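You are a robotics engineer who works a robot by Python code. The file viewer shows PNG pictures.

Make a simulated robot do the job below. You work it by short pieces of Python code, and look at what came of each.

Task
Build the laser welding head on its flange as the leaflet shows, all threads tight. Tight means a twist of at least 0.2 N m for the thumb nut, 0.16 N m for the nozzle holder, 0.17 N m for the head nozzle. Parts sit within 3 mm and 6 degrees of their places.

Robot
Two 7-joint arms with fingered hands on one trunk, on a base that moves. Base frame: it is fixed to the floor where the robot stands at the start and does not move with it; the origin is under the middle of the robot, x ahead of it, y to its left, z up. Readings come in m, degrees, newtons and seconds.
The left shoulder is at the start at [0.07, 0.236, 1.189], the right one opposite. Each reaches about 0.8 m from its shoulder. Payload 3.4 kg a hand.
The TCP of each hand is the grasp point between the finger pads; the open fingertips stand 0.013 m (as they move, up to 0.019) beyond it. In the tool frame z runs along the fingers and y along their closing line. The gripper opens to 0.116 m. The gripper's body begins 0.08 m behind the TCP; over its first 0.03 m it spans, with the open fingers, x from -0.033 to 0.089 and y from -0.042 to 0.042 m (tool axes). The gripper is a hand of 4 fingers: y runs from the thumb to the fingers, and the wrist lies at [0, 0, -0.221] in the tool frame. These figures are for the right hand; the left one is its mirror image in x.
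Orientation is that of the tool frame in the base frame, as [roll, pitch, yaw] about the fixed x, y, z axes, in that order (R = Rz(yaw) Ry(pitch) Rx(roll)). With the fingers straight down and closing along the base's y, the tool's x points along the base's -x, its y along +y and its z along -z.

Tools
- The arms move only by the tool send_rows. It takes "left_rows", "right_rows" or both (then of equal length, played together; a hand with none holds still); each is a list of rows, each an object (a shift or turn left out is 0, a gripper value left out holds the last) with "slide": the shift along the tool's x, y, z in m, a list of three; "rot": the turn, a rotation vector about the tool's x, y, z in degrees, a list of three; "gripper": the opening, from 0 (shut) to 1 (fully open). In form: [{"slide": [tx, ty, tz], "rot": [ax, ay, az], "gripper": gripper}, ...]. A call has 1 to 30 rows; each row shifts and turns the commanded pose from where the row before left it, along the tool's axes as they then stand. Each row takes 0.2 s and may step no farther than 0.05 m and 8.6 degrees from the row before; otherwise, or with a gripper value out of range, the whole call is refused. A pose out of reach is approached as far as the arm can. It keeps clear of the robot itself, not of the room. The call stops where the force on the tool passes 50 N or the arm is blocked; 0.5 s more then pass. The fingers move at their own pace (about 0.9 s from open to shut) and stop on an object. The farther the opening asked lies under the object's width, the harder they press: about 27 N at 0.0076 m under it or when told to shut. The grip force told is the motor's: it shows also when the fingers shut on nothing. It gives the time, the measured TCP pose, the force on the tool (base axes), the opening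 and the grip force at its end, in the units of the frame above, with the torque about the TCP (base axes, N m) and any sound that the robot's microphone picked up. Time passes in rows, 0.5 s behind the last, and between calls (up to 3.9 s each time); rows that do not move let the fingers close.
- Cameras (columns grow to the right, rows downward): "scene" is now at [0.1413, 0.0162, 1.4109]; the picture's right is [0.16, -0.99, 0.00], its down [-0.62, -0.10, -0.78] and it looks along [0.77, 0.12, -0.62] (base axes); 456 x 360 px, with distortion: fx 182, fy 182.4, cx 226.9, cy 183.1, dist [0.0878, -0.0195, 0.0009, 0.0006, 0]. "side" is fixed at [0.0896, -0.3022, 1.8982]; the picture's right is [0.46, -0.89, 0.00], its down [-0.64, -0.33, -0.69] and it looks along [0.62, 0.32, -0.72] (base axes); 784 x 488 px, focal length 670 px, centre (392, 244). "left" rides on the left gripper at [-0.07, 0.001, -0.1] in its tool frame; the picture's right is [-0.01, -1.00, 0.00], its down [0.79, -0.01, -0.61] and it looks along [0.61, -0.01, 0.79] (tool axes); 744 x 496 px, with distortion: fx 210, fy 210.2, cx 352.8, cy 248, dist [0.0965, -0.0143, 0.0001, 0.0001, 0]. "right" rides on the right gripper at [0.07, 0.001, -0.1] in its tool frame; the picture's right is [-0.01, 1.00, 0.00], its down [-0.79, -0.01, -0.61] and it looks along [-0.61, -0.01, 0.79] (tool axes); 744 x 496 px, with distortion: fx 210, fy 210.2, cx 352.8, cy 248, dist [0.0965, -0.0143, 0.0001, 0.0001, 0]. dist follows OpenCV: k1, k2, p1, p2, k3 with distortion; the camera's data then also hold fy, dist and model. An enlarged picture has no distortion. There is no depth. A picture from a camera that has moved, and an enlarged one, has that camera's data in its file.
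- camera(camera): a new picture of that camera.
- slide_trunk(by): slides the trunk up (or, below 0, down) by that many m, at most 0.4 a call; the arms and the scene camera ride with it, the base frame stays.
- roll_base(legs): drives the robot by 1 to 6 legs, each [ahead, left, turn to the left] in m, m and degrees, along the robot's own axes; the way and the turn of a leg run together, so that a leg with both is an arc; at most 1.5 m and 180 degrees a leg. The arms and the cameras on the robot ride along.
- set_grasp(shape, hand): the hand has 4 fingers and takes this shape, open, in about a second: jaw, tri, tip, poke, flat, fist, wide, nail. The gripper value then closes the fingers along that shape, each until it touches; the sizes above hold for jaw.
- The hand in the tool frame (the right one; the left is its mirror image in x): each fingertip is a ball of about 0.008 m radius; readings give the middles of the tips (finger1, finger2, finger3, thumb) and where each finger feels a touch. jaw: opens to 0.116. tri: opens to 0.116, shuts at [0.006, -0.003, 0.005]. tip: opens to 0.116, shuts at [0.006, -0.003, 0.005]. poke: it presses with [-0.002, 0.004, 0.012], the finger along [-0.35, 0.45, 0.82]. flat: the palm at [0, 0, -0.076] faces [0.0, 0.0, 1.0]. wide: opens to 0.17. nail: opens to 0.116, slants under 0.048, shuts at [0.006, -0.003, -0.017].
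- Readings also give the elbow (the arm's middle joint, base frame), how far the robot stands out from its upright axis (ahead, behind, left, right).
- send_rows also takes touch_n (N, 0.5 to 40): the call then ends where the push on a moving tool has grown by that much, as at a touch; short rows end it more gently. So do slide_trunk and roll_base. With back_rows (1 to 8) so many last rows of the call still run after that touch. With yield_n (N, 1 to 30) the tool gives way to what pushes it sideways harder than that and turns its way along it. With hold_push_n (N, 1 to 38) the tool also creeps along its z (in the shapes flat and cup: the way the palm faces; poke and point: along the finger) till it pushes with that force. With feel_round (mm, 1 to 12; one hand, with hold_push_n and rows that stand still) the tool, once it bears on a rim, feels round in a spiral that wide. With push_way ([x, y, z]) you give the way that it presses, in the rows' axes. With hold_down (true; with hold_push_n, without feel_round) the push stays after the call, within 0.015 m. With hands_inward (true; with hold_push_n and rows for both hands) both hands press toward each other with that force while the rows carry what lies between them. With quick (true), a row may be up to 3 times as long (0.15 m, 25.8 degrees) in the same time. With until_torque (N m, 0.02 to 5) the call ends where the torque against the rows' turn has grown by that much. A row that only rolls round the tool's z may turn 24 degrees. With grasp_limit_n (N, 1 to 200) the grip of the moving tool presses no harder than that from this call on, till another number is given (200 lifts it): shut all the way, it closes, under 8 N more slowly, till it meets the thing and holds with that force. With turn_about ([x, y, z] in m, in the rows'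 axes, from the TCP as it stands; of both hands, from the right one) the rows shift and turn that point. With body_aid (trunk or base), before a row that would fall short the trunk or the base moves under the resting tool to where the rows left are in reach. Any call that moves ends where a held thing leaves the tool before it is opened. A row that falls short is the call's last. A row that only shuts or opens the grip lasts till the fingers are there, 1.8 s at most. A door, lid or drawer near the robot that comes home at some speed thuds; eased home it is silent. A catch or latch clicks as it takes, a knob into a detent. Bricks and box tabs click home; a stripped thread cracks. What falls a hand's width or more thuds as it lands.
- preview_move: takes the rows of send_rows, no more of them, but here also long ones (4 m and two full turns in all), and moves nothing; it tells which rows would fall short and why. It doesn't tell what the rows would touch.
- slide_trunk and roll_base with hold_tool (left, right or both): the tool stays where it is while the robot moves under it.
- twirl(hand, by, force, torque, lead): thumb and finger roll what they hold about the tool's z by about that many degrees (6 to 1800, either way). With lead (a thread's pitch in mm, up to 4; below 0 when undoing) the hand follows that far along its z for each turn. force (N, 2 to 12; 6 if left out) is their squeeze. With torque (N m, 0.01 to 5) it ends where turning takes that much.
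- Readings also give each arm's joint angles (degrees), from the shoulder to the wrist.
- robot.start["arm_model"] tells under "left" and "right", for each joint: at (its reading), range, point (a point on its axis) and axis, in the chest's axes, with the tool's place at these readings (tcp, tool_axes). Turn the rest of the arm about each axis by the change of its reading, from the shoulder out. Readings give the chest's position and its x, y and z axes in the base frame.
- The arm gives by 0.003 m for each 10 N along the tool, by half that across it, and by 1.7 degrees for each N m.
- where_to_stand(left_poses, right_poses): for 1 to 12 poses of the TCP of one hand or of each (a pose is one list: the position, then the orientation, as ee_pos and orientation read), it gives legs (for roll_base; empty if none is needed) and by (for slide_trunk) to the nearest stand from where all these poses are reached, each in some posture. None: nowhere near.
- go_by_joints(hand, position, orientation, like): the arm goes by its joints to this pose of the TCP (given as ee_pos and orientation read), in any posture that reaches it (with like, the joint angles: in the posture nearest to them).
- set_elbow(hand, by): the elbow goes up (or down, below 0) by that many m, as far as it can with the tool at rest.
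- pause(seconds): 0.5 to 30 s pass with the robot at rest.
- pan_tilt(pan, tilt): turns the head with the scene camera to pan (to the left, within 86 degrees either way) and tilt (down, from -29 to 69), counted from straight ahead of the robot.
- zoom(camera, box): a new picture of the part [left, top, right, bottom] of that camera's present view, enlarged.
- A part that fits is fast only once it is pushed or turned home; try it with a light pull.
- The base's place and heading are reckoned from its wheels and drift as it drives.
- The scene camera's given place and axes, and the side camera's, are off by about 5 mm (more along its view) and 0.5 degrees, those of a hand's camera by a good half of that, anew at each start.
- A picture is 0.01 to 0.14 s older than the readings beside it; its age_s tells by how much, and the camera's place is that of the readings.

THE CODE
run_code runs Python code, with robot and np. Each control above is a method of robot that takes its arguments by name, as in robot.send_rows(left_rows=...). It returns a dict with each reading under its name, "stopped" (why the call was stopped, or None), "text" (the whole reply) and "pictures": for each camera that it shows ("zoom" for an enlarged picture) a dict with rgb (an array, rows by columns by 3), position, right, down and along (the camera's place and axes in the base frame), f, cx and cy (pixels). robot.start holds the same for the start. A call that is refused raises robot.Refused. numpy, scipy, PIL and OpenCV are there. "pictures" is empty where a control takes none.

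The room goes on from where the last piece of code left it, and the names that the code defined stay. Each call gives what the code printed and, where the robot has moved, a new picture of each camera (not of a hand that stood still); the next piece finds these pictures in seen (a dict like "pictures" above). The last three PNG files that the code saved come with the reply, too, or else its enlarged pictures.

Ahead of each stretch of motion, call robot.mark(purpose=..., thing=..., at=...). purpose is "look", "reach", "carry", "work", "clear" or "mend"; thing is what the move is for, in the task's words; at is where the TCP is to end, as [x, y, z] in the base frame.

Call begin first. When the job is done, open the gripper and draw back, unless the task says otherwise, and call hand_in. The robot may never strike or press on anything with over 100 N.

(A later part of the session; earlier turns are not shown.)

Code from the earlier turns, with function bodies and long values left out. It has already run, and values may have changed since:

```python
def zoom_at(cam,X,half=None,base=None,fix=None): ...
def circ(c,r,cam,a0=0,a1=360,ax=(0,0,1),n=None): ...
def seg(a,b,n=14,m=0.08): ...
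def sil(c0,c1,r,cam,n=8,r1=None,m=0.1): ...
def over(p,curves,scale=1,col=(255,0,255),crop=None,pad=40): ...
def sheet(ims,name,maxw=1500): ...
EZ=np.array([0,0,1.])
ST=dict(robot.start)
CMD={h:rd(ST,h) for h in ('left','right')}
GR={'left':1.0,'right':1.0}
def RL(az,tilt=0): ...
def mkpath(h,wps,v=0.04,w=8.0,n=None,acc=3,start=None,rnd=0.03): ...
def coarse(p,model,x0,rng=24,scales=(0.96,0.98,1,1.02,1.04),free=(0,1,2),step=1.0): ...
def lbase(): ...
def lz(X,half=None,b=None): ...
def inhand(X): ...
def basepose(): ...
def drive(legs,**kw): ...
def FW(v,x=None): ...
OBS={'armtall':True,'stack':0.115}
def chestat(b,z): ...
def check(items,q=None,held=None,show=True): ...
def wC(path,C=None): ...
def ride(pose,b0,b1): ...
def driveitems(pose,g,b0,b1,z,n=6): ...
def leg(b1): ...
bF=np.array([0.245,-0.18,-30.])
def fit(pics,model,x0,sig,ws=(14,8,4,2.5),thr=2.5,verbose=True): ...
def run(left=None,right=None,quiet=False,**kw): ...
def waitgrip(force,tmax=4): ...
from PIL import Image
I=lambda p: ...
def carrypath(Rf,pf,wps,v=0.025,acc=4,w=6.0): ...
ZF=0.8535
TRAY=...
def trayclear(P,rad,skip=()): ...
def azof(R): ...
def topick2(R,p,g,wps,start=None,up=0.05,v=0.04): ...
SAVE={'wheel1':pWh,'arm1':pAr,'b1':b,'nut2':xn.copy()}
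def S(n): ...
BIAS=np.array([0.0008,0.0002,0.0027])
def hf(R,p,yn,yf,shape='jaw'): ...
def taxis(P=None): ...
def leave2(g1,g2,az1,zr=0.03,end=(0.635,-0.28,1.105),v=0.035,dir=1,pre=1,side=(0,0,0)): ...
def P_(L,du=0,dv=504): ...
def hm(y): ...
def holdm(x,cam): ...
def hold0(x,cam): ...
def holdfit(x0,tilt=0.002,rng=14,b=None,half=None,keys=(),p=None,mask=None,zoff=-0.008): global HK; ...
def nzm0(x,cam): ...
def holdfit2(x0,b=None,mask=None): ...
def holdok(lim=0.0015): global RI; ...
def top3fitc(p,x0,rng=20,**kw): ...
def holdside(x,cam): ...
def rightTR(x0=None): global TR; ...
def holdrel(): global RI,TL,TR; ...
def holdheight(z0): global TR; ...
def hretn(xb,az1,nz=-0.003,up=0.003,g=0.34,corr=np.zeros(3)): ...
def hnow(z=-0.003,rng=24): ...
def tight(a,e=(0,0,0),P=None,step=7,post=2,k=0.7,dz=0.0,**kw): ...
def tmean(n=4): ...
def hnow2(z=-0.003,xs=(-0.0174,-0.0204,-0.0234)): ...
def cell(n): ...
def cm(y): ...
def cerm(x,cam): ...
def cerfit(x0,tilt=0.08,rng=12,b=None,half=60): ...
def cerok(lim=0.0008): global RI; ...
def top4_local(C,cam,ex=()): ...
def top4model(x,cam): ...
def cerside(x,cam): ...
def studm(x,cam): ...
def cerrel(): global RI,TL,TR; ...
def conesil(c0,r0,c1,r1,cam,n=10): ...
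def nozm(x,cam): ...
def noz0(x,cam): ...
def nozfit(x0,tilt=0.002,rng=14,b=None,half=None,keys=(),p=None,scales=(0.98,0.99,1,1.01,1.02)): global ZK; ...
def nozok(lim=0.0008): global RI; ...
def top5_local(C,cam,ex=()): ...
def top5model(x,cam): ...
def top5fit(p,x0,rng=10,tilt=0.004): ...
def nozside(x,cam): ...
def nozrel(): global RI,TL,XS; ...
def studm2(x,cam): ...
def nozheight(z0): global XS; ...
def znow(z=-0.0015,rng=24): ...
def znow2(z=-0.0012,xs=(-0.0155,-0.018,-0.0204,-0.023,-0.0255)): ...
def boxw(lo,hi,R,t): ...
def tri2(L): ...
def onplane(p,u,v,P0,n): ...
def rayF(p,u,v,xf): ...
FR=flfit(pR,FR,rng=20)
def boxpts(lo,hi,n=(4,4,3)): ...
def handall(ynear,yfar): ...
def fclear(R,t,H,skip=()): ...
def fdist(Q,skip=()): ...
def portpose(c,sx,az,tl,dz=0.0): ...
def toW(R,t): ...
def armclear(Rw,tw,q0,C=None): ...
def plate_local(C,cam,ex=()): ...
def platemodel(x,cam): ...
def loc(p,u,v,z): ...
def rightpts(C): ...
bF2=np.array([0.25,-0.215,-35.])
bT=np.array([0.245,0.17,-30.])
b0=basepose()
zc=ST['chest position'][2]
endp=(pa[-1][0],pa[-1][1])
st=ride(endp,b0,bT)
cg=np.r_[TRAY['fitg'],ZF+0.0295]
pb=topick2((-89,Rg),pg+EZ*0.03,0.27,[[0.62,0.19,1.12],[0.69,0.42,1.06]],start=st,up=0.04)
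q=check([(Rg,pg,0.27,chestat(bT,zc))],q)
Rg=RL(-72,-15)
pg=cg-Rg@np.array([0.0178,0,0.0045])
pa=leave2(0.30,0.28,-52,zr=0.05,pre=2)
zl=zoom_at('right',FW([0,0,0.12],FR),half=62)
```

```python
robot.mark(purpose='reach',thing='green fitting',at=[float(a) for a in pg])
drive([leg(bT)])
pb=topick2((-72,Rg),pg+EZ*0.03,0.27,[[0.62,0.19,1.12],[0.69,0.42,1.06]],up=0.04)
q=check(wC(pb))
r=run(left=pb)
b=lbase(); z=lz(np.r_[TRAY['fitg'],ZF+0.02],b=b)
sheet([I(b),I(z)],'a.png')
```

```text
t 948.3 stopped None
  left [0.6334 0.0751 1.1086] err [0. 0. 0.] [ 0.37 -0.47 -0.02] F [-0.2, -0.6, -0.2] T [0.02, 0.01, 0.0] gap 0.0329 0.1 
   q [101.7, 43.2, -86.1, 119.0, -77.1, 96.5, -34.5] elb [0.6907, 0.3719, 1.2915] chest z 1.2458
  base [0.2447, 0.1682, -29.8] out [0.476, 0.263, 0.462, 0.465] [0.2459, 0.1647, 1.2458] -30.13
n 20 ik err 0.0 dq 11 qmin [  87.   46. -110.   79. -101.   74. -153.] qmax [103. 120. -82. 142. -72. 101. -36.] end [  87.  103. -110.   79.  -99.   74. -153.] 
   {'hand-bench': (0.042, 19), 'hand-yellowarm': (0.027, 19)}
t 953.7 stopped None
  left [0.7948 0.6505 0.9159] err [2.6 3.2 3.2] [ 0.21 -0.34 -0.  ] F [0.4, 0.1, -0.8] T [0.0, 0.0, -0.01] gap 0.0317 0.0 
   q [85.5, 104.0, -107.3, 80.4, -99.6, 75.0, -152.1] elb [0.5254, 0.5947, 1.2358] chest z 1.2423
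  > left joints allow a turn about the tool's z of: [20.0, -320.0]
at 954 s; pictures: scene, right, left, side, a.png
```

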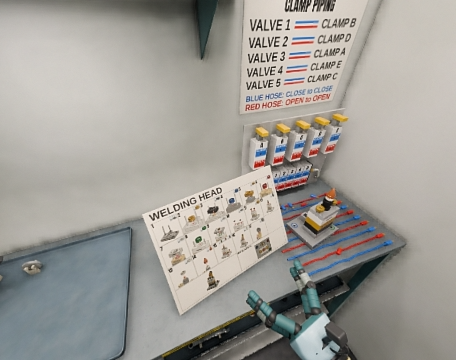

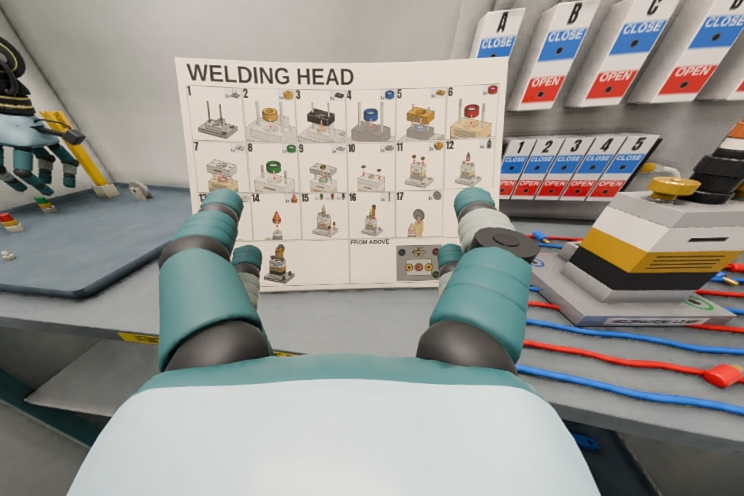

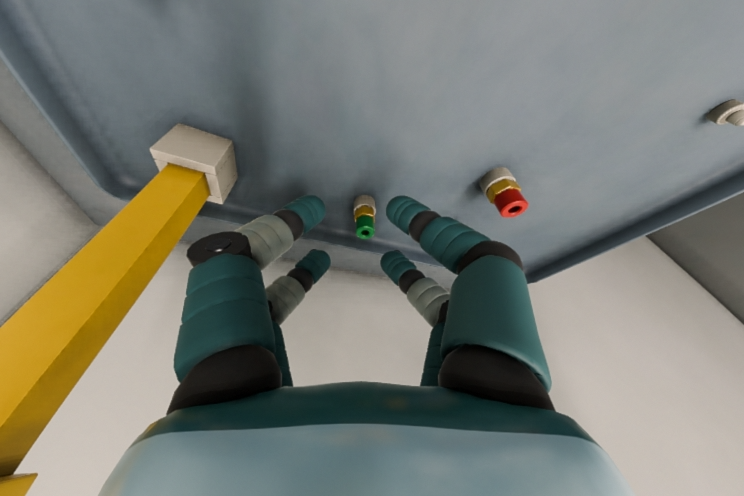

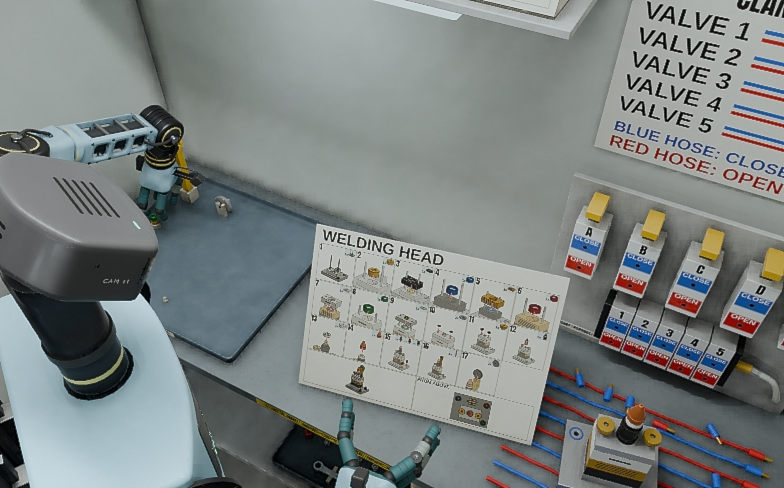

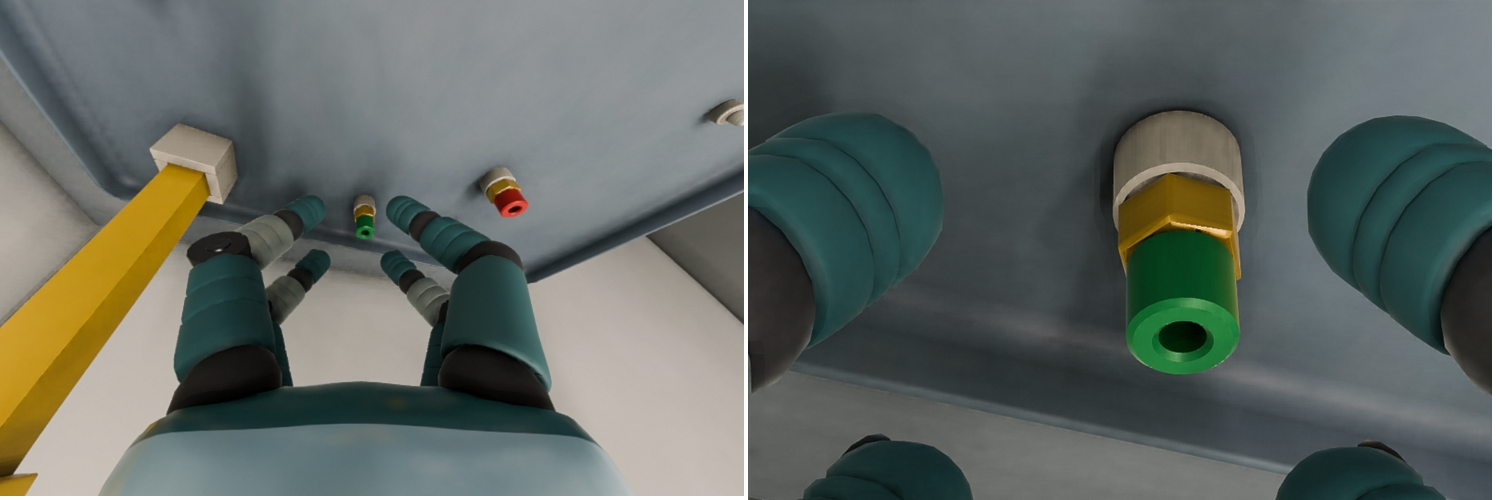

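```python
SAVE['g1']=z; SAVE['gb1']=b
SAVE['r1']=lz(np.r_[TRAY['fitr'],ZF+0.02],b=b)
SAVE['arm4']=lz(np.r_[TRAY['arm'],ZF+0.02],b=b)
def cupmodel(x,cam):
    # x: X,Y,zfloor,cup r,cup h,cap r,top h, tiltx, tilty
    c=np.array(x[:3]); ax=np.array([x[7],x[8],1.]); ax/=np.linalg.norm(ax); T=c+EZ*0.013+ax*(x[6]-0.013)
    o=[circ(c,x[3],cam,-70,70,n=20),circ(c+EZ*x[4],x[3],cam,-75,75,n=20)]+sil(c,c+EZ*x[4],x[3],cam,n=6)
    o+=[circ(T-ax*0.0007,x[5],cam,-80,80,ax=ax,n=20),circ(T-ax*0.0002,x[5]-0.0003,cam,115,245,ax=ax,n=20)]+sil(T-ax*0.011,T-ax*0.001,x[5],cam,n=8)
    return o
x0=np.r_[TRAY['fitg'],ZF,0.0086,0.0128,0.0068,0.034,0,0]
x=coarse(z,cupmodel,x0,rng=70,scales=(0.96,1,1.04),free=(0,1),step=2)
x=fit([z],cupmodel,x,[.003,.003,0.0003,.0005,.001,.0005,.001,0.01,0.01],ws=(8,5,3,2)); print(x*1000); XG=x
zr=SAVE['r1']
xr=coarse(zr,cupmodel,np.r_[np.array(TRAY['fitr'])+x[:2]-x0[:2],x[2:]],rng=40,scales=(0.96,1,1.04),free=(0,1),step=2)
xr=fit([zr],cupmodel,xr,[.003,.003,0.0003,.0005,.001,.0005,.001,0.01,0.01],ws=(8,5,3,2)); print(xr*1000)
sheet([over(z,cupmodel(x,z)),over(zr,cupmodel(xr,zr)),I(SAVE['arm4'])],'a.png')
print(inhand(np.r_[x[:2],x[2]+0.0295])*1000)
```

```text
fit: inl 93/108 med 0.36 px
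[777.9781 665.1661 853.4878   8.7594  12.2183   6.8594  32.9666  11.2148   0.2787]
  fit: inl 98/108 med 0.17 px
[697.3887 615.5713 853.4917   8.8109  12.1048   6.9447  33.1266  11.868    6.9128]
[12.938  -7.9885 34.2681]
at 954 s; pictures: a.png
```

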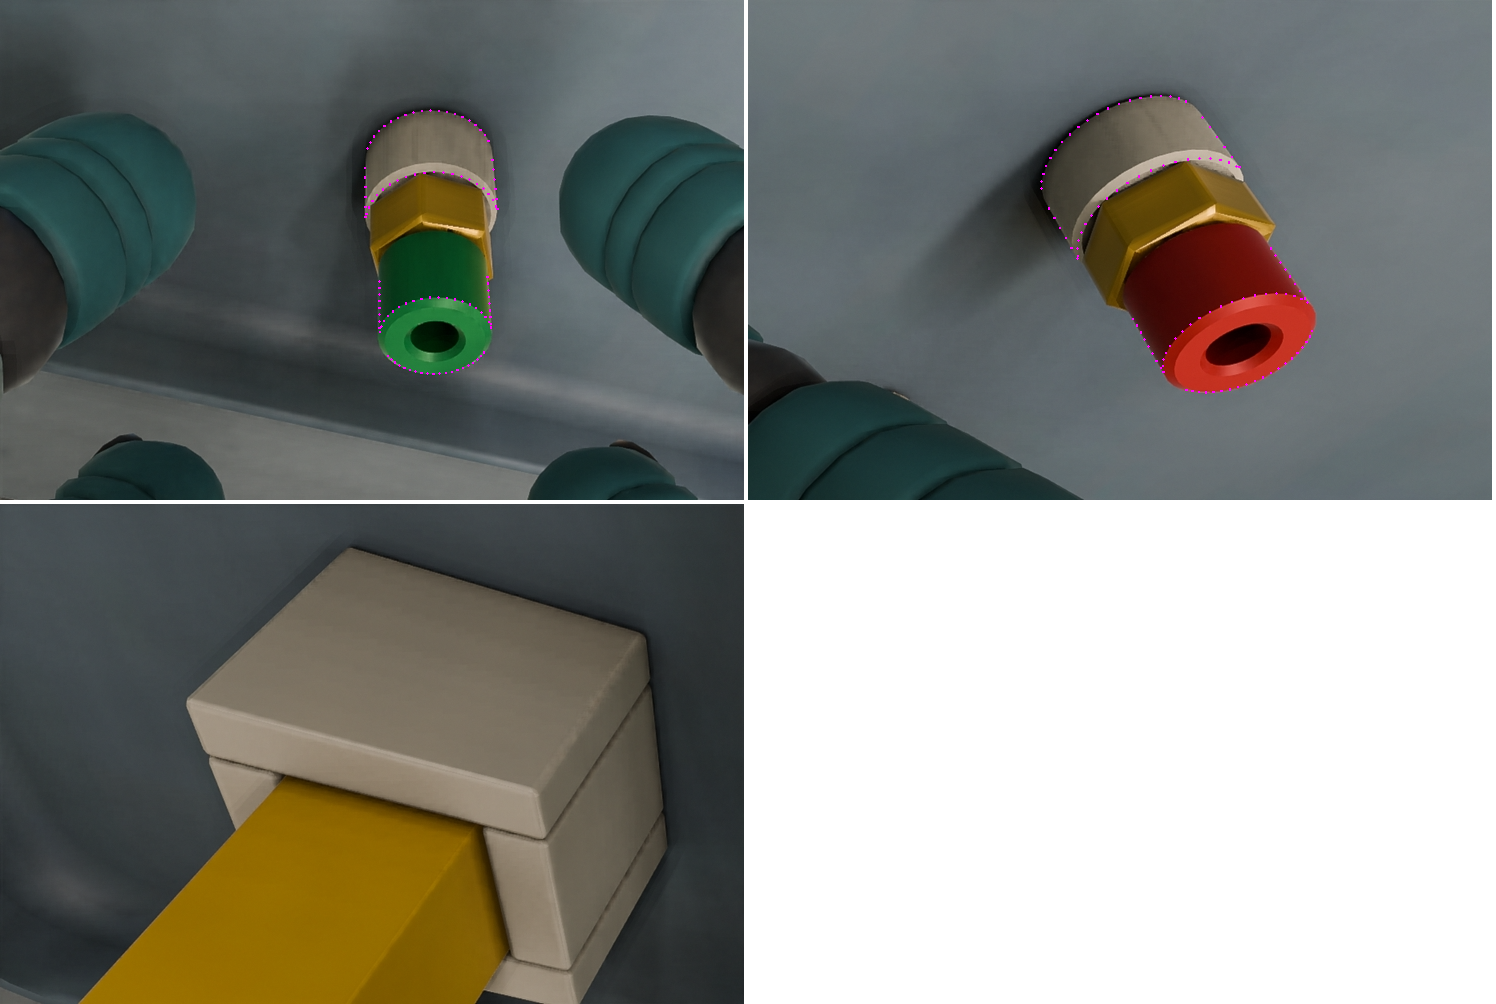

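```python
def cupmodel(x,cam):
    c=np.array(x[:3]); ax=np.array([x[7],x[8],1.]); ax/=np.linalg.norm(ax); T=c+EZ*0.013+ax*(x[6]-0.013)
    o=[circ(c,x[3],cam,-70,70,n=20),circ(c+EZ*x[4],x[3],cam,-75,75,n=20)]+sil(c,c+EZ*x[4],x[3],cam,n=6)
    o+=[circ(T-ax*0.0007,x[5],cam,-80,80,ax=ax,n=20),circ(T-ax*0.0002,x[5]-0.0003,cam,115,245,ax=ax,n=20)]+sil(T-ax*0.011,T-ax*0.001,x[5],cam,n=8)
    return o
x=XG.copy(); x[4]=0.0103; x[7:]=0
x=fit([z],cupmodel,x,[.003,.003,0.0003,.0005,.001,.0005,.001,0.003,0.003],ws=(3,2,2)); print(x*1000); XG=x
d=x[:2]-np.array(TRAY['fitg'])
for k in TRAY: TRAY[k]=tuple(np.array(TRAY[k])+d)
PIN=np.array([0.0178,-0.0003,0.002])
def pinchpose(x,R,h=0.0288): return np.r_[x[:2],x[2]+h]-R@PIN
pg=pinchpose(x,Rg)
print(pg,{k:round(v*1000) for k,v in trayclear(*hf(Rg,pg,[0.008,0.022],[0.0135,0.022]),skip=('fitg',)).items()})
t0=CMD['left'][1]
pa=mkpath('left',[(Rg,pg+EZ*0.016+(t0-pg)*np.array([.1,.1,0]),0.25),(Rg,pg,0.22)],v=0.012,rnd=0.008)
r=run(left=pa,touch_n=6)
b=lbase(); z2=lz(np.r_[x[:2],ZF+0.02],b=b)
x2=coarse(z2,cupmodel,x,rng=30,scales=(0.98,1,1.02),free=(0,1),step=1)
x2=fit([z2],cupmodel,x2,[.003,.003,0.0015,.0001,.0003,.0001,.0003,0.003,0.003],ws=(5,3,2)); print(x2*1000)
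print(inhand(np.r_[x2[:2],x2[2]+0.0288])*1000)
sheet([over(z,cupmodel(x,z)),over(z2,cupmodel(x2,z2))],'a.png')
```

```text
fit: inl 99/108 med 0.28 px
[778.0172 665.2079 853.4876   8.7819  10.3448   6.8682  32.8877   4.1107   1.3213]
[0.7838 0.6485 0.8796] {'fitb': 37, 'fitr': 36, 'wheel': 57, 'arm': 17, 'floor': 9, 'wallB': 151, 'wallL': 86, 'rimB': 119, 'rimL': 20, 'rimF': 147}
t 955.8 stopped None
  left [0.7846 0.6506 0.8831] err [0.8 2.1 3.5] [ 0.22 -0.34  0.1 ] F [-0.9, 0.1, 0.0] T [0.0, 0.0, 0.01] gap 0.0259 0.1 
   q [82.8, 102.7, -111.7, 79.9, -97.9, 68.5, -150.4] elb [0.5317, 0.5914, 1.2381] chest z 1.2423
  > left joints allow a turn about the tool's z of: [20.0, -320.0]
  fit: inl 103/108 med 0.31 px
[779.355  666.2785 853.2535   8.767   10.3402   6.8595  32.8915  10.844    0.1861]
[18.3236  1.3031  2.3826]
at 956 s; pictures: scene, left, side, a.png
```

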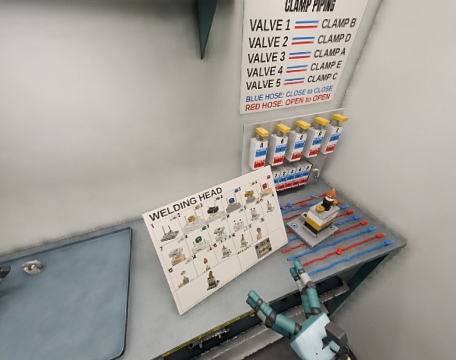

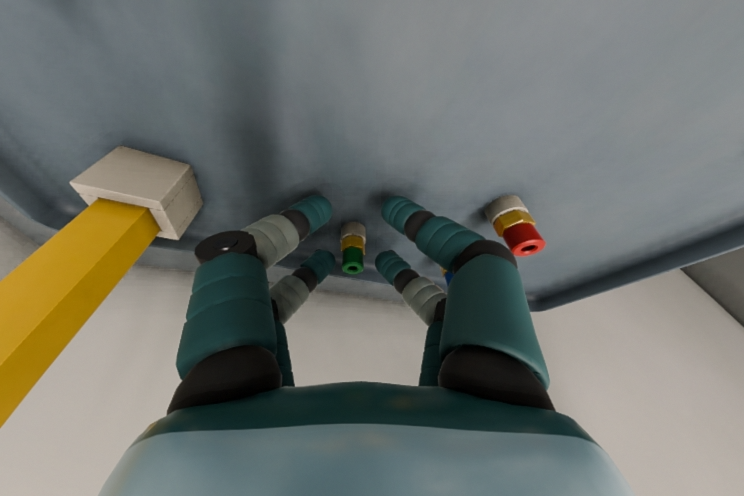

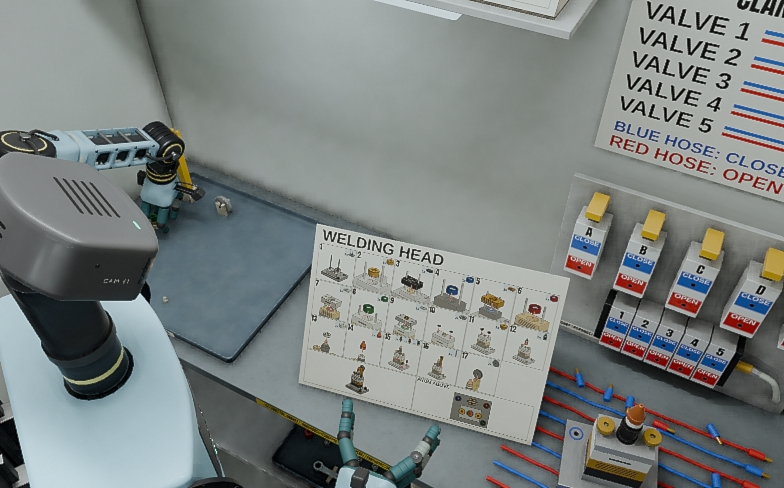

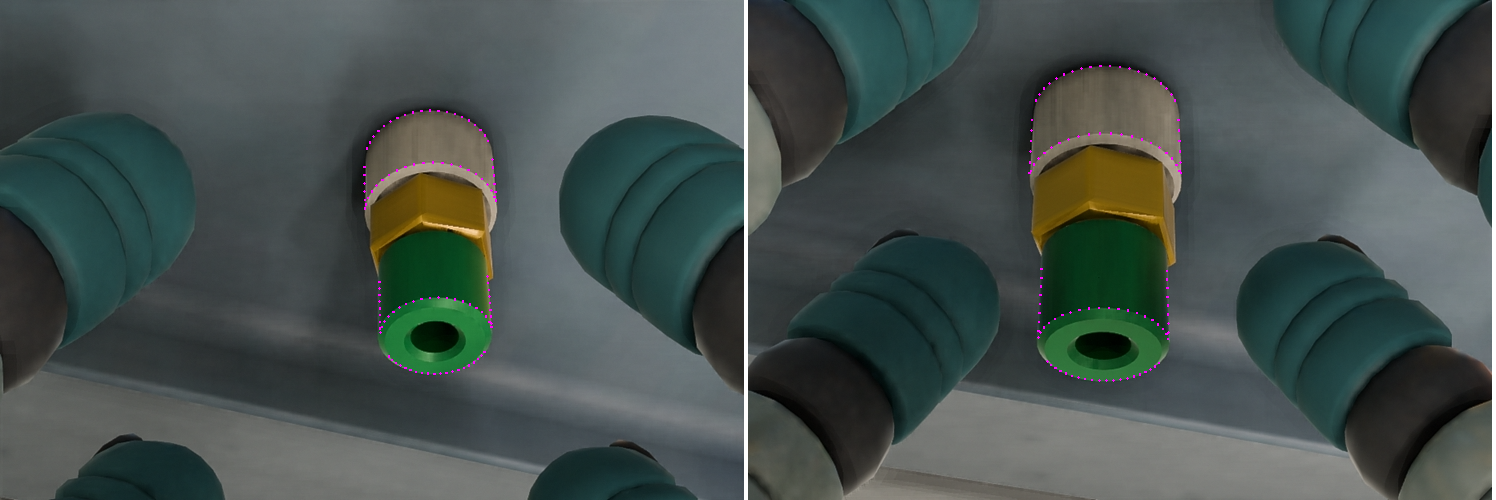

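```python
print(ST['left_fingertips'])
R,t=CMD['left']
def ball(c,r,cam):
    d=np.array(cam['position'])-c; return circ(c,r,{'position':c+np.cross(d,[0.3,0.5,0.8])},ax=d,n=40)
cs=[]
for sx in (0.0178,-0.0204):
    for sy in (1,-1):
        c=t+R@np.array([sx,sy*0.0209-0.0003,0.002]); cs+= [ball(c,0.008,z2),c[None]]
c=np.r_[x2[:2],x2[2]+0.0288]; cs.append(c[None])
sheet([over(z2,cs,scale=2)],'a.png')
```

```text
[[-0.0189, 0.0204, 0.0048], [0.0187, 0.02, 0.0051], [0.0192, -0.0213, 0.0044], [-0.0189, -0.0217, 0.0046]]
at 956 s; pictures: a.png
```

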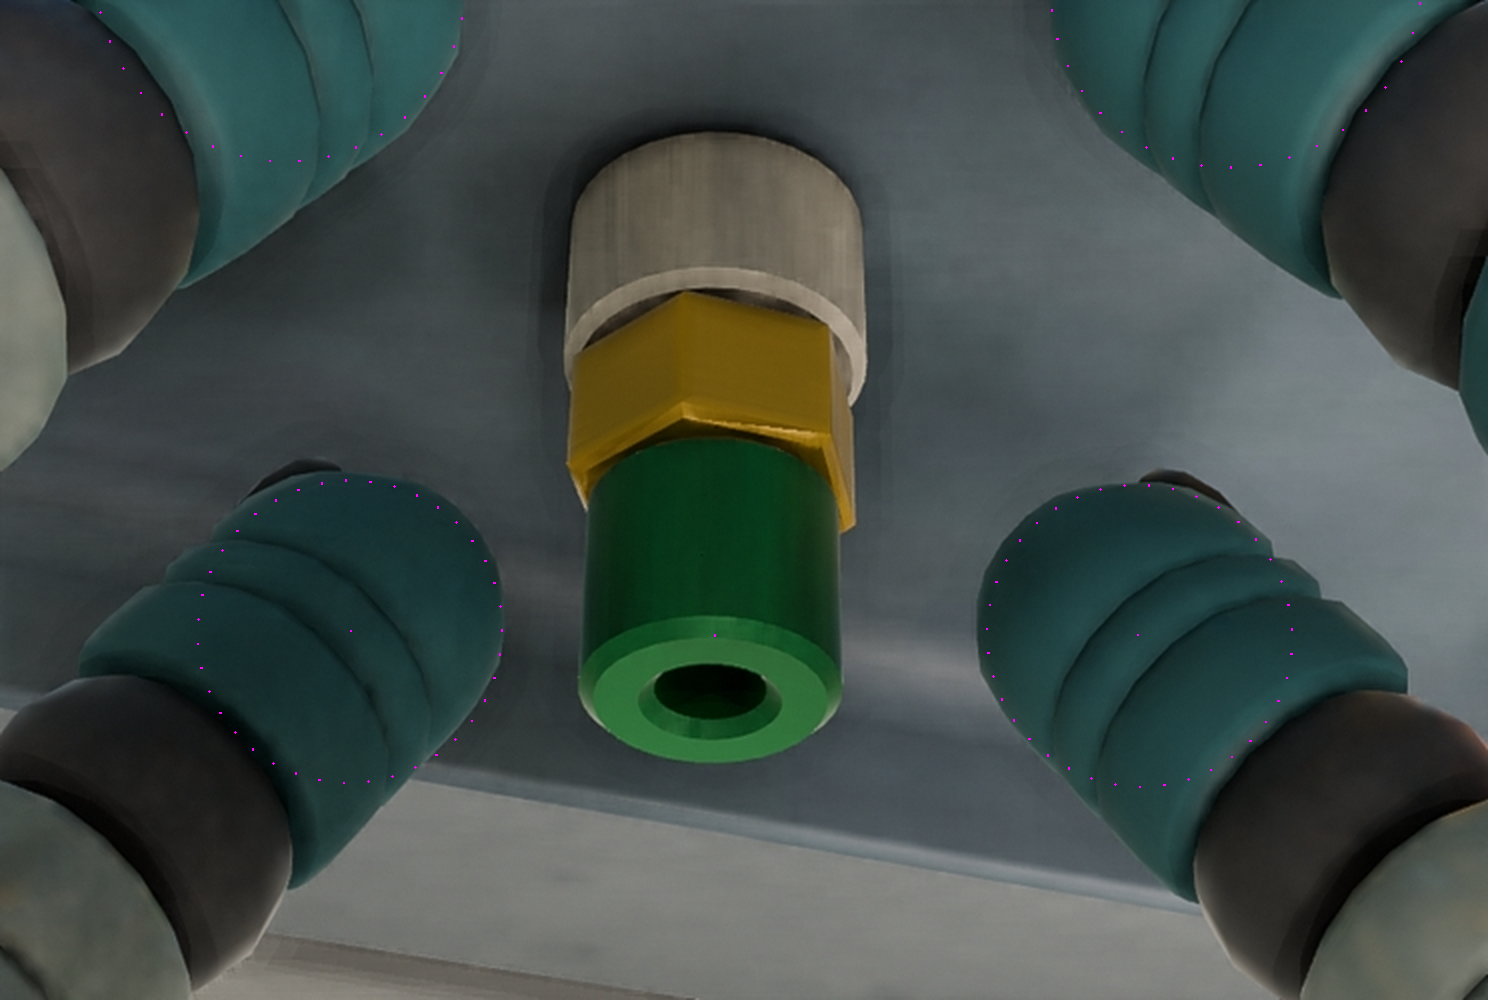

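```python
R,t=CMD['left']; e=inhand(np.r_[x2[:2],x2[2]+0.0288])-PIN
t1=t+R@(e*np.array([1.2,0.9,1.0]))
r=run(left=[(R,(t+t1)/2,0.2),(R,t1,0.16),(R,t1,0.0)]+[(R,t1,0.0)]*5,grasp_limit_n=6)
waitgrip(6)
z3=lz(np.r_[x2[:2],ZF+0.02])
sheet([over(z3,cupmodel(x2,z3))],'a.png')
```

```text
t 962.8 stopped None
  left [0.7876 0.6522 0.8803] err [2.7 2.6 0.9] [ 0.21 -0.34 -0.  ] F [0.6, -0.4, -0.3] T [0.01, 0.01, -0.03] gap 0.0152 5.9 
   q [82.7, 102.3, -112.0, 79.1, -97.6, 68.1, -150.8] elb [0.5307, 0.5916, 1.2353] chest z 1.2423
  > left joints allow a turn about the tool's z of: [20.0, -320.0]
  grip 5.9 waited 0 [[-0.0187, 0.0061, 0.0008], [0.0187, 0.0115, 0.0044], [0.0197, -0.0139, 0.0041], [-0.0189, -0.0123, 0.0015]] [None, [0.0167, 0.0068, 0.0028], [0.0189, -0.0081, 0.004], None]
at 964 s; pictures: scene, left, side, a.png
```

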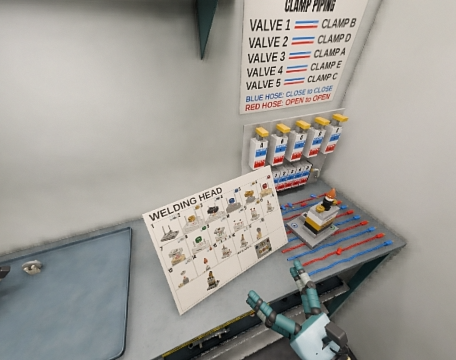

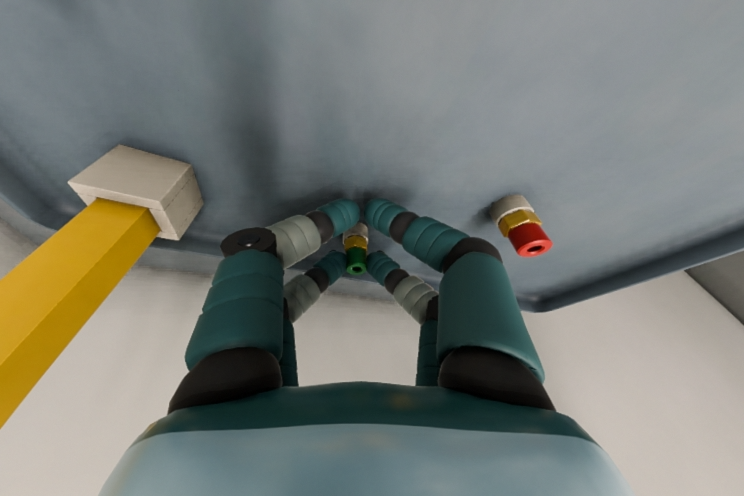

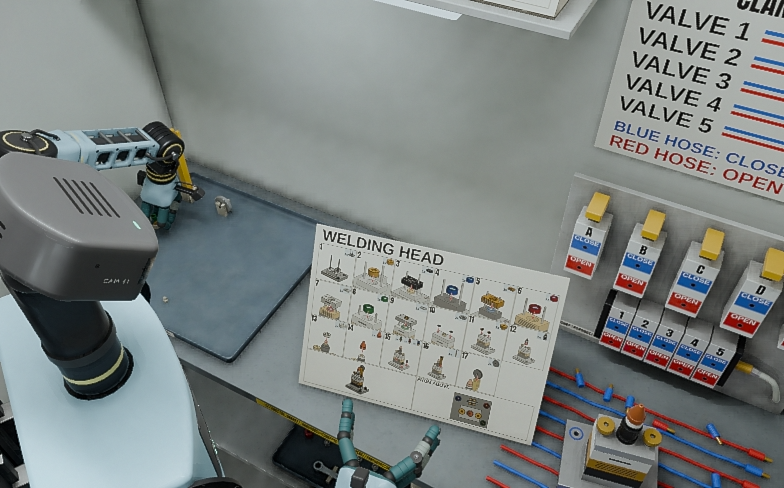

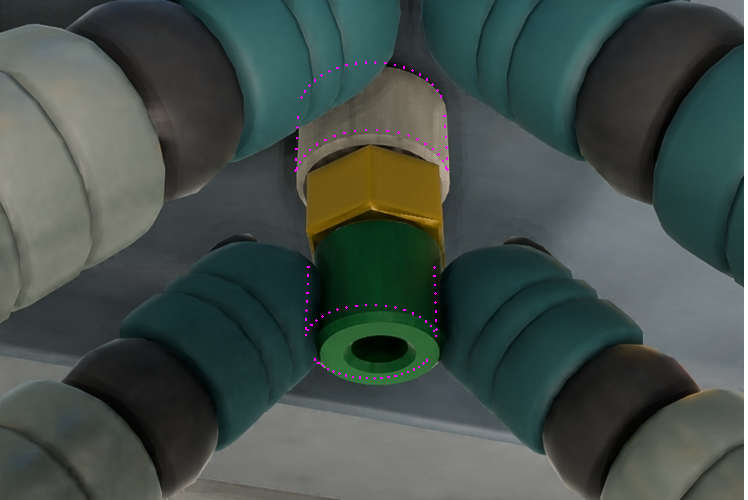

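```python
R,t=CMD['left']
robot.mark(purpose='carry',thing='green fitting',at=[0.66,-0.46,0.885])
r=run(left=mkpath('left',[(R,t+EZ*0.026)],v=0.007))
print(ST['left_fingertips'],ST['left_touch'])
z4=lz(np.r_[x2[:2],ZF+0.044])
sheet([I(z4).resize((1488,992),Image.LANCZOS)],'a.png')
```

```text
t 967.1 stopped None
  left [0.7873 0.6505 0.9092] err [2.4 0.9 3.8] [ 0.21 -0.34 -0.  ] F [0.3, -0.3, -0.5] T [-0.03, 0.01, -0.01] gap 0.0152 5.7 
   q [83.1, 104.9, -107.0, 81.7, -99.2, 73.2, -151.4] elb [0.5204, 0.5946, 1.2397] chest z 1.2423
  > left joints allow a turn about the tool's z of: [20.0, -320.0]
[[-0.0187, 0.0061, 0.0008], [0.0187, 0.0115, 0.0044], [0.0197, -0.0139, 0.0041], [-0.0189, -0.0123, 0.0015]] [None, [0.017, 0.0058, 0.003], [0.0192, -0.0074, 0.0041], None]
at 969 s; pictures: scene, left, side, a.png
```

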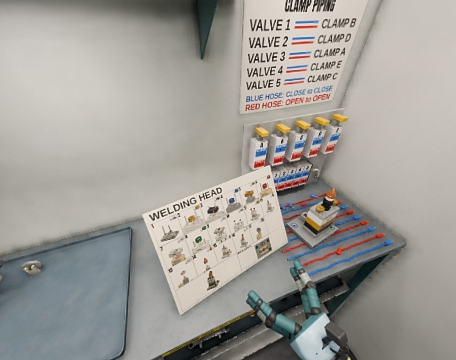

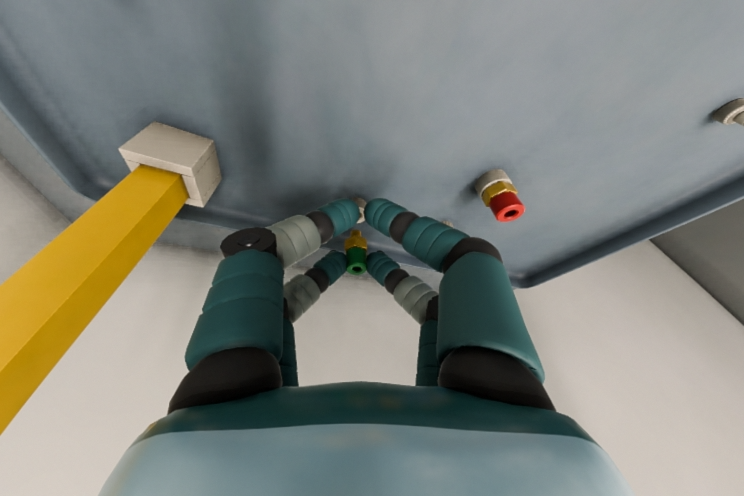

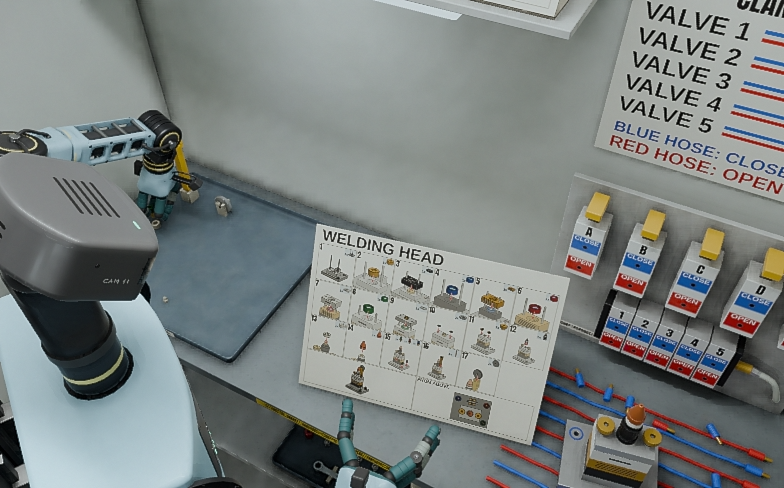

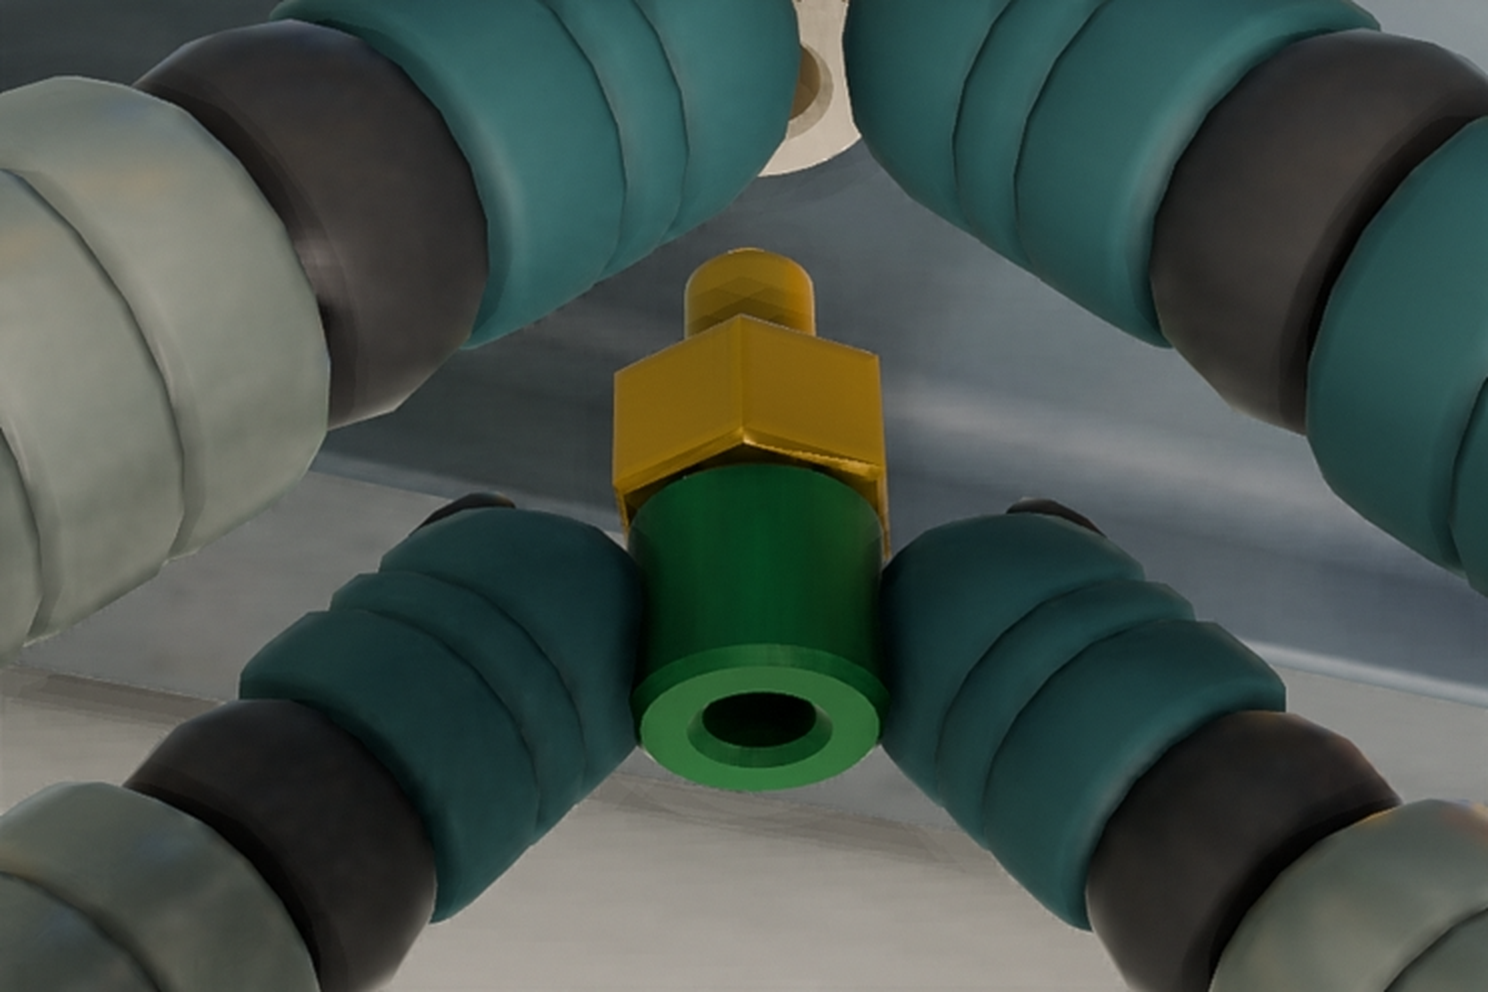

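```python
FITD=dict(rc=0.00687,lc=0.013,ap=0.0075,lh=0.022,rs=0.004,ls=0.032)
FKEYS=['rc','lc','ap','lh','rs','ls']
def fitmodel(x,cam):
    # x: top centre(3), tilt(2), hex phase, dims
    D=dict(FITD); D.update(zip(FKEYS,x[6:])); T=np.array(x[:3]); ax=np.array([x[3],x[4],1.]); ax/=np.linalg.norm(ax)
    key='_hv'; e1=np.cross([0,1,0],ax); e1/=np.linalg.norm(e1); e2=np.cross(ax,e1)
    up=(np.array(cam['position'])-T)@ax>0
    o=[circ(T-ax*0.0007,D['rc'],cam,-75,75,ax=ax,n=20)]
    if up: o+=[circ(T-ax*0.0002,D['rc']-0.0003,cam,120,240,ax=ax,n=20),circ(T-ax*D['lc'],D['rc'],cam,-55,55,ax=ax,n=14)]
    o+=sil(T-ax*(D['ls']-0.0015),T-ax*(D['ls']-0.005),D['rs'],cam,n=6)+[circ(T-ax*(D['ls']-0.0006),D['rs'],cam,-70,70,ax=ax,n=16)]
    V=[T+D['ap']/np.cos(np.pi/6)*(np.cos(x[5]+i*np.pi/3)*e1+np.sin(x[5]+i*np.pi/3)*e2) for i in range(6)]
    if key not in cam: cam[key]=[((V[i]+V[(i+1)%6])/2-T)@(np.array(cam['position'])-(V[i]+V[(i+1)%6])/2)/D['ap']/np.linalg.norm(np.array(cam['position'])-T) for i in range(6)]
    vis=cam[key]
    for i in range(6):
        if vis[i]>0.25: o.append(seg(V[i]-ax*D['lh'],V[(i+1)%6]-ax*D['lh'],8,0.12))
        if (vis[i]>0)!=(vis[i-1]>0): 
            v=T+(V[i]-T)*0.985; o.append(seg(v-ax*(D['lh']-0.0005),v-ax*(D['lc']+0.003),6))
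    return o
def fitfit(ps,x0,rng=0,dims=False,ws=(5,3,2),sp=0.002,st=0.04):
    for p in ps: p.pop('_hv',None)
    x=np.array(x0,float)
    if rng: x=coarse(ps[0],fitmodel,x,rng=rng,scales=(0.98,1,1.02),free=(0,1,2))
    sig=[sp,sp,sp,st,st,0.1]+([0,.001,.0005,.001,.0003,.001] if dims else [])
    x=fit(ps,fitmodel,x,sig,ws=ws,thr=2.0); print('  fitting',x[:3]*1000,np.degrees(x[3:6]),x[6:]*1000); return x
R,t=CMD['left']; T0=np.r_[x2[:2],x2[2]+0.0329+0.026]
e=np.array(z4['position'])-T0; ph=np.arctan2(e[1],e[0])
x0=np.r_[T0,0,0,ph,[FITD[k] for k in FKEYS]]
xf=fitfit([z4],x0,rng=12,dims=True,ws=(10,6,4,3,2),sp=0.001,st=0.01)
sheet([over(z4,fitmodel(xf,z4),scale=2)],'a.png')
```

```text
fit: inl 96/110 med 0.27 px
  fitting [778.2611 667.6491 911.7207] [ -0.013   -1.1947 -66.7802] [ 6.87   13.3039  7.5983 21.7984  3.9391 31.8222]
at 969 s; pictures: a.png
```

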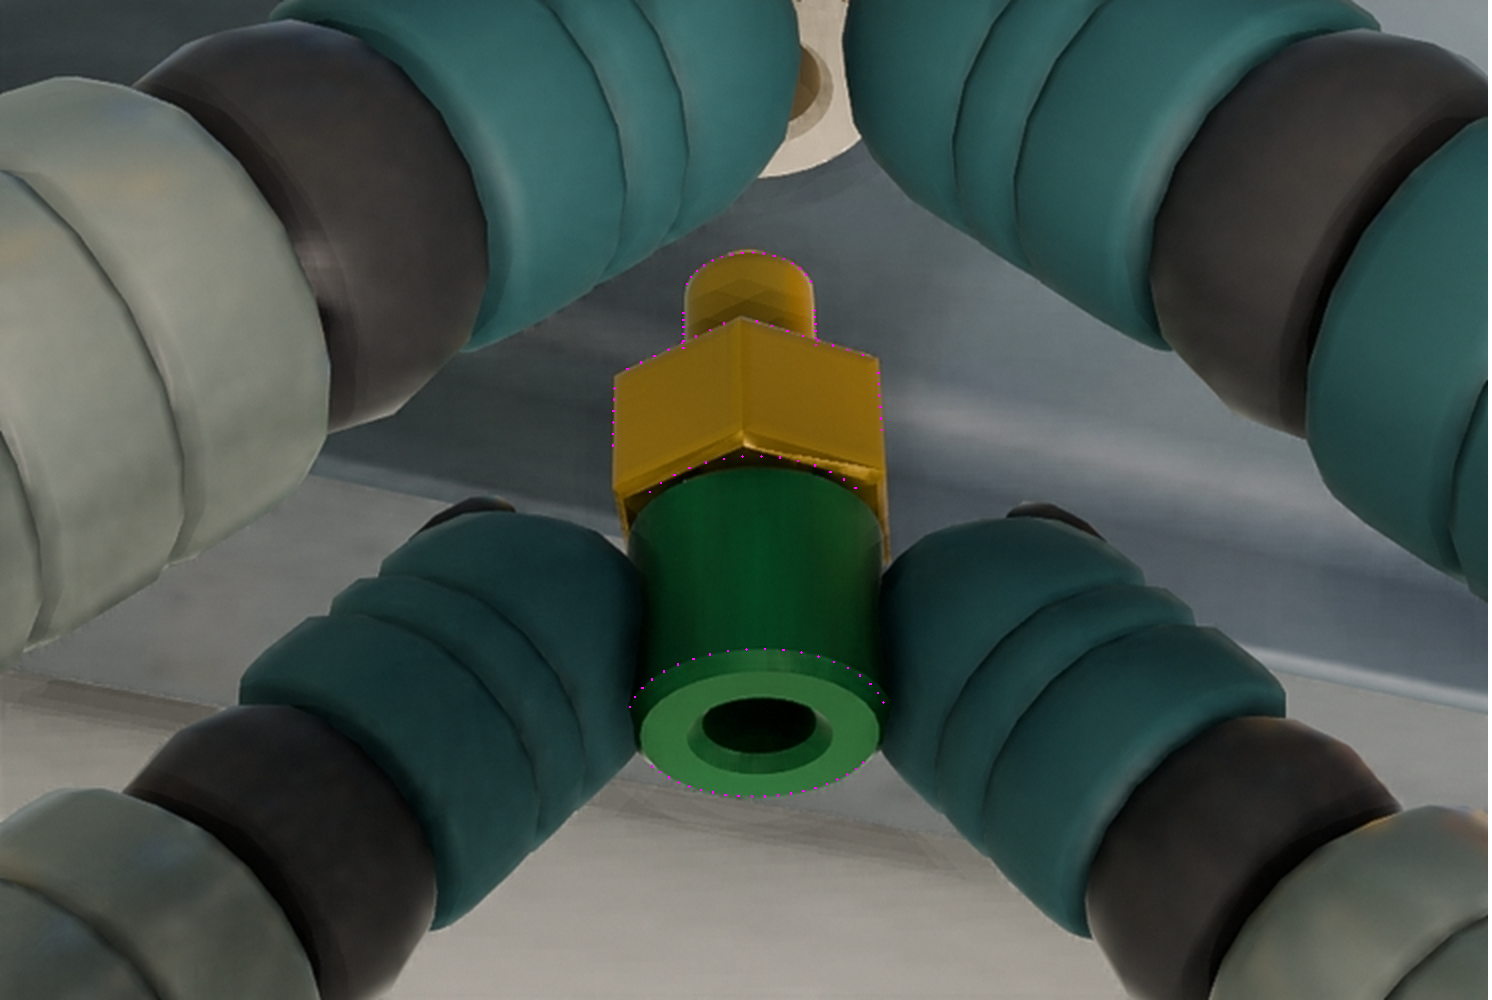

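```python
FITD.update(lc=0.0125,ap=0.0076,lh=0.0218,rs=0.00394,ls=0.0318)
def fit_in(x):
    R,t=CMD['left']; ax=np.array([x[3],x[4],1.]);ax/=np.linalg.norm(ax); e1=np.cross([0,1,0],ax); e1/=np.linalg.norm(e1); e2=np.cross(ax,e1)
    return R.T@ax,R.T@(x[:3]-t),R.T@(np.cos(x[5])*e1+np.sin(x[5])*e2)
def fit_x(FI,pose=None):
    R,t=pose or CMD['left']; ax=R@FI[0]; e1=np.cross([0,1,0],ax); e1/=np.linalg.norm(e1); e2=np.cross(ax,e1); h=R@FI[2]
    return np.r_[t+R@FI[1],ax[:2]/ax[2],np.arctan2(h@e2,h@e1)]
def show_in(FI):
    a=FI[0]; print('  in hand: pinch pt',np.round((FI[1]-a*0.0041)*1000,2),'stem end',np.round((FI[1]-a*0.0318)*1000,2),'pitch %.2f roll %.2f'%(np.degrees(np.arctan2(a[0],-a[2])),np.degrees(np.arcsin(a[1]))))
def fitcheck(rng=8):
    global FI
    x=fit_x(FI); z=lz(x[:3]-EZ*0.015); x=fitfit([z],x,rng=rng,sp=0.001,st=0.04); FI=fit_in(x); show_in(FI); print('  ',ST['left_fingertips'],ST['left_touch']); return z,x
xf=fitfit([z4],xf[:6],sp=0.001); FI=fit_in(xf); show_in(FI)
bF0=bF.copy(); bF=bF2.copy()
Rw=RL(-85,-15); pf=[0.625,-0.33,1.125]; t0=CMD['left'][1]
pc=carrypath(Rw,pf,[t0+[-.012,-.012,.03],[0.70,0.46,1.0],[0.655,0.31,1.07],[0.635,0.19,1.11]],v=0.018)
print(len(pc),pc[-1][1]); q=check(wC(pc)); q=check(driveitems(pc[-1][:2],0.0,basepose(),bF,ST['chest position'][2]),q)
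r=run(left=pc[:10]) if False else None
```

```text
fit: inl 105/110 med 0.27 px
  fitting [778.2802 667.3023 911.8905] [ -0.1086  -1.4838 -66.3511] []
  in hand: pinch pt [18.98 -0.81  2.62] stem end [12.46 -0.53 29.54] pitch 13.62 roll -0.56
40 [0.6285 0.0877 1.125 ]
n 40 ik err 0.0 dq 4 qmin [  83.   33. -107.   82. -103.   74. -151.] qmax [ 99. 114. -82. 138. -71. 113. -62.] end [ 99.  33. -83. 107. -72. 112. -62.] 
   {'hand-bench': (0.038, 0), 'hand-yellowarm': (0.042, 0)}
n 6 ik err 0.0 dq 0 qmin [ 99.  33. -83. 107. -72. 112. -63.] qmax [ 99.  33. -83. 107. -72. 112. -63.] end [ 99.  33. -83. 107. -72. 112. -63.] 
   {'hand-stack': (0.037, 5)}
at 969 s; pictures: none, as the robot has not moved
```

```python
TRAY.pop('fitg',None)
pc=carrypath(Rw,pf,[t0+[-.012,-.012,.03],[0.70,0.46,1.0],[0.655,0.31,1.07],[0.635,0.19,1.11]],v=0.026)
print(len(pc))
r=run(left=pc[:30])
z,xf=fitcheck()
sheet([over(z,fitmodel(xf,z))],'a.png')
```

```text
29
t 977.5 stopped None
  left [0.6287 0.0891 1.1255] err [0.2 1.4 0.5] [ 0.43 -0.71 -0.01] F [0.1, 0.1, -0.3] T [-0.03, -0.05, 0.0] gap 0.0152 6.1 
   q [109.3, 33.8, -94.9, 109.4, -67.0, 104.3, -63.8] elb [0.6877, 0.3318, 1.33] chest z 1.2497
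  > left joints allow a turn about the tool's z of: [110.0, -260.0]
  fit: inl 102/110 med 0.31 px
  fitting [ 624.3647  105.8955 1131.2759] [ -0.1578  -1.6925 -75.829 ] []
  in hand: pinch pt [18.72 -0.79  2.76] stem end [12.31 -0.57 29.71] pitch 13.36 roll -0.45
   [[-0.0187, 0.0061, 0.0008], [0.0187, 0.0115, 0.0044], [0.0197, -0.0139, 0.0041], [-0.0189, -0.0123, 0.0015]] [None, [0.0178, 0.0059, 0.0031], [0.0192, -0.0077, 0.004], None]
at 979 s; pictures: scene, left, side, a.png
```

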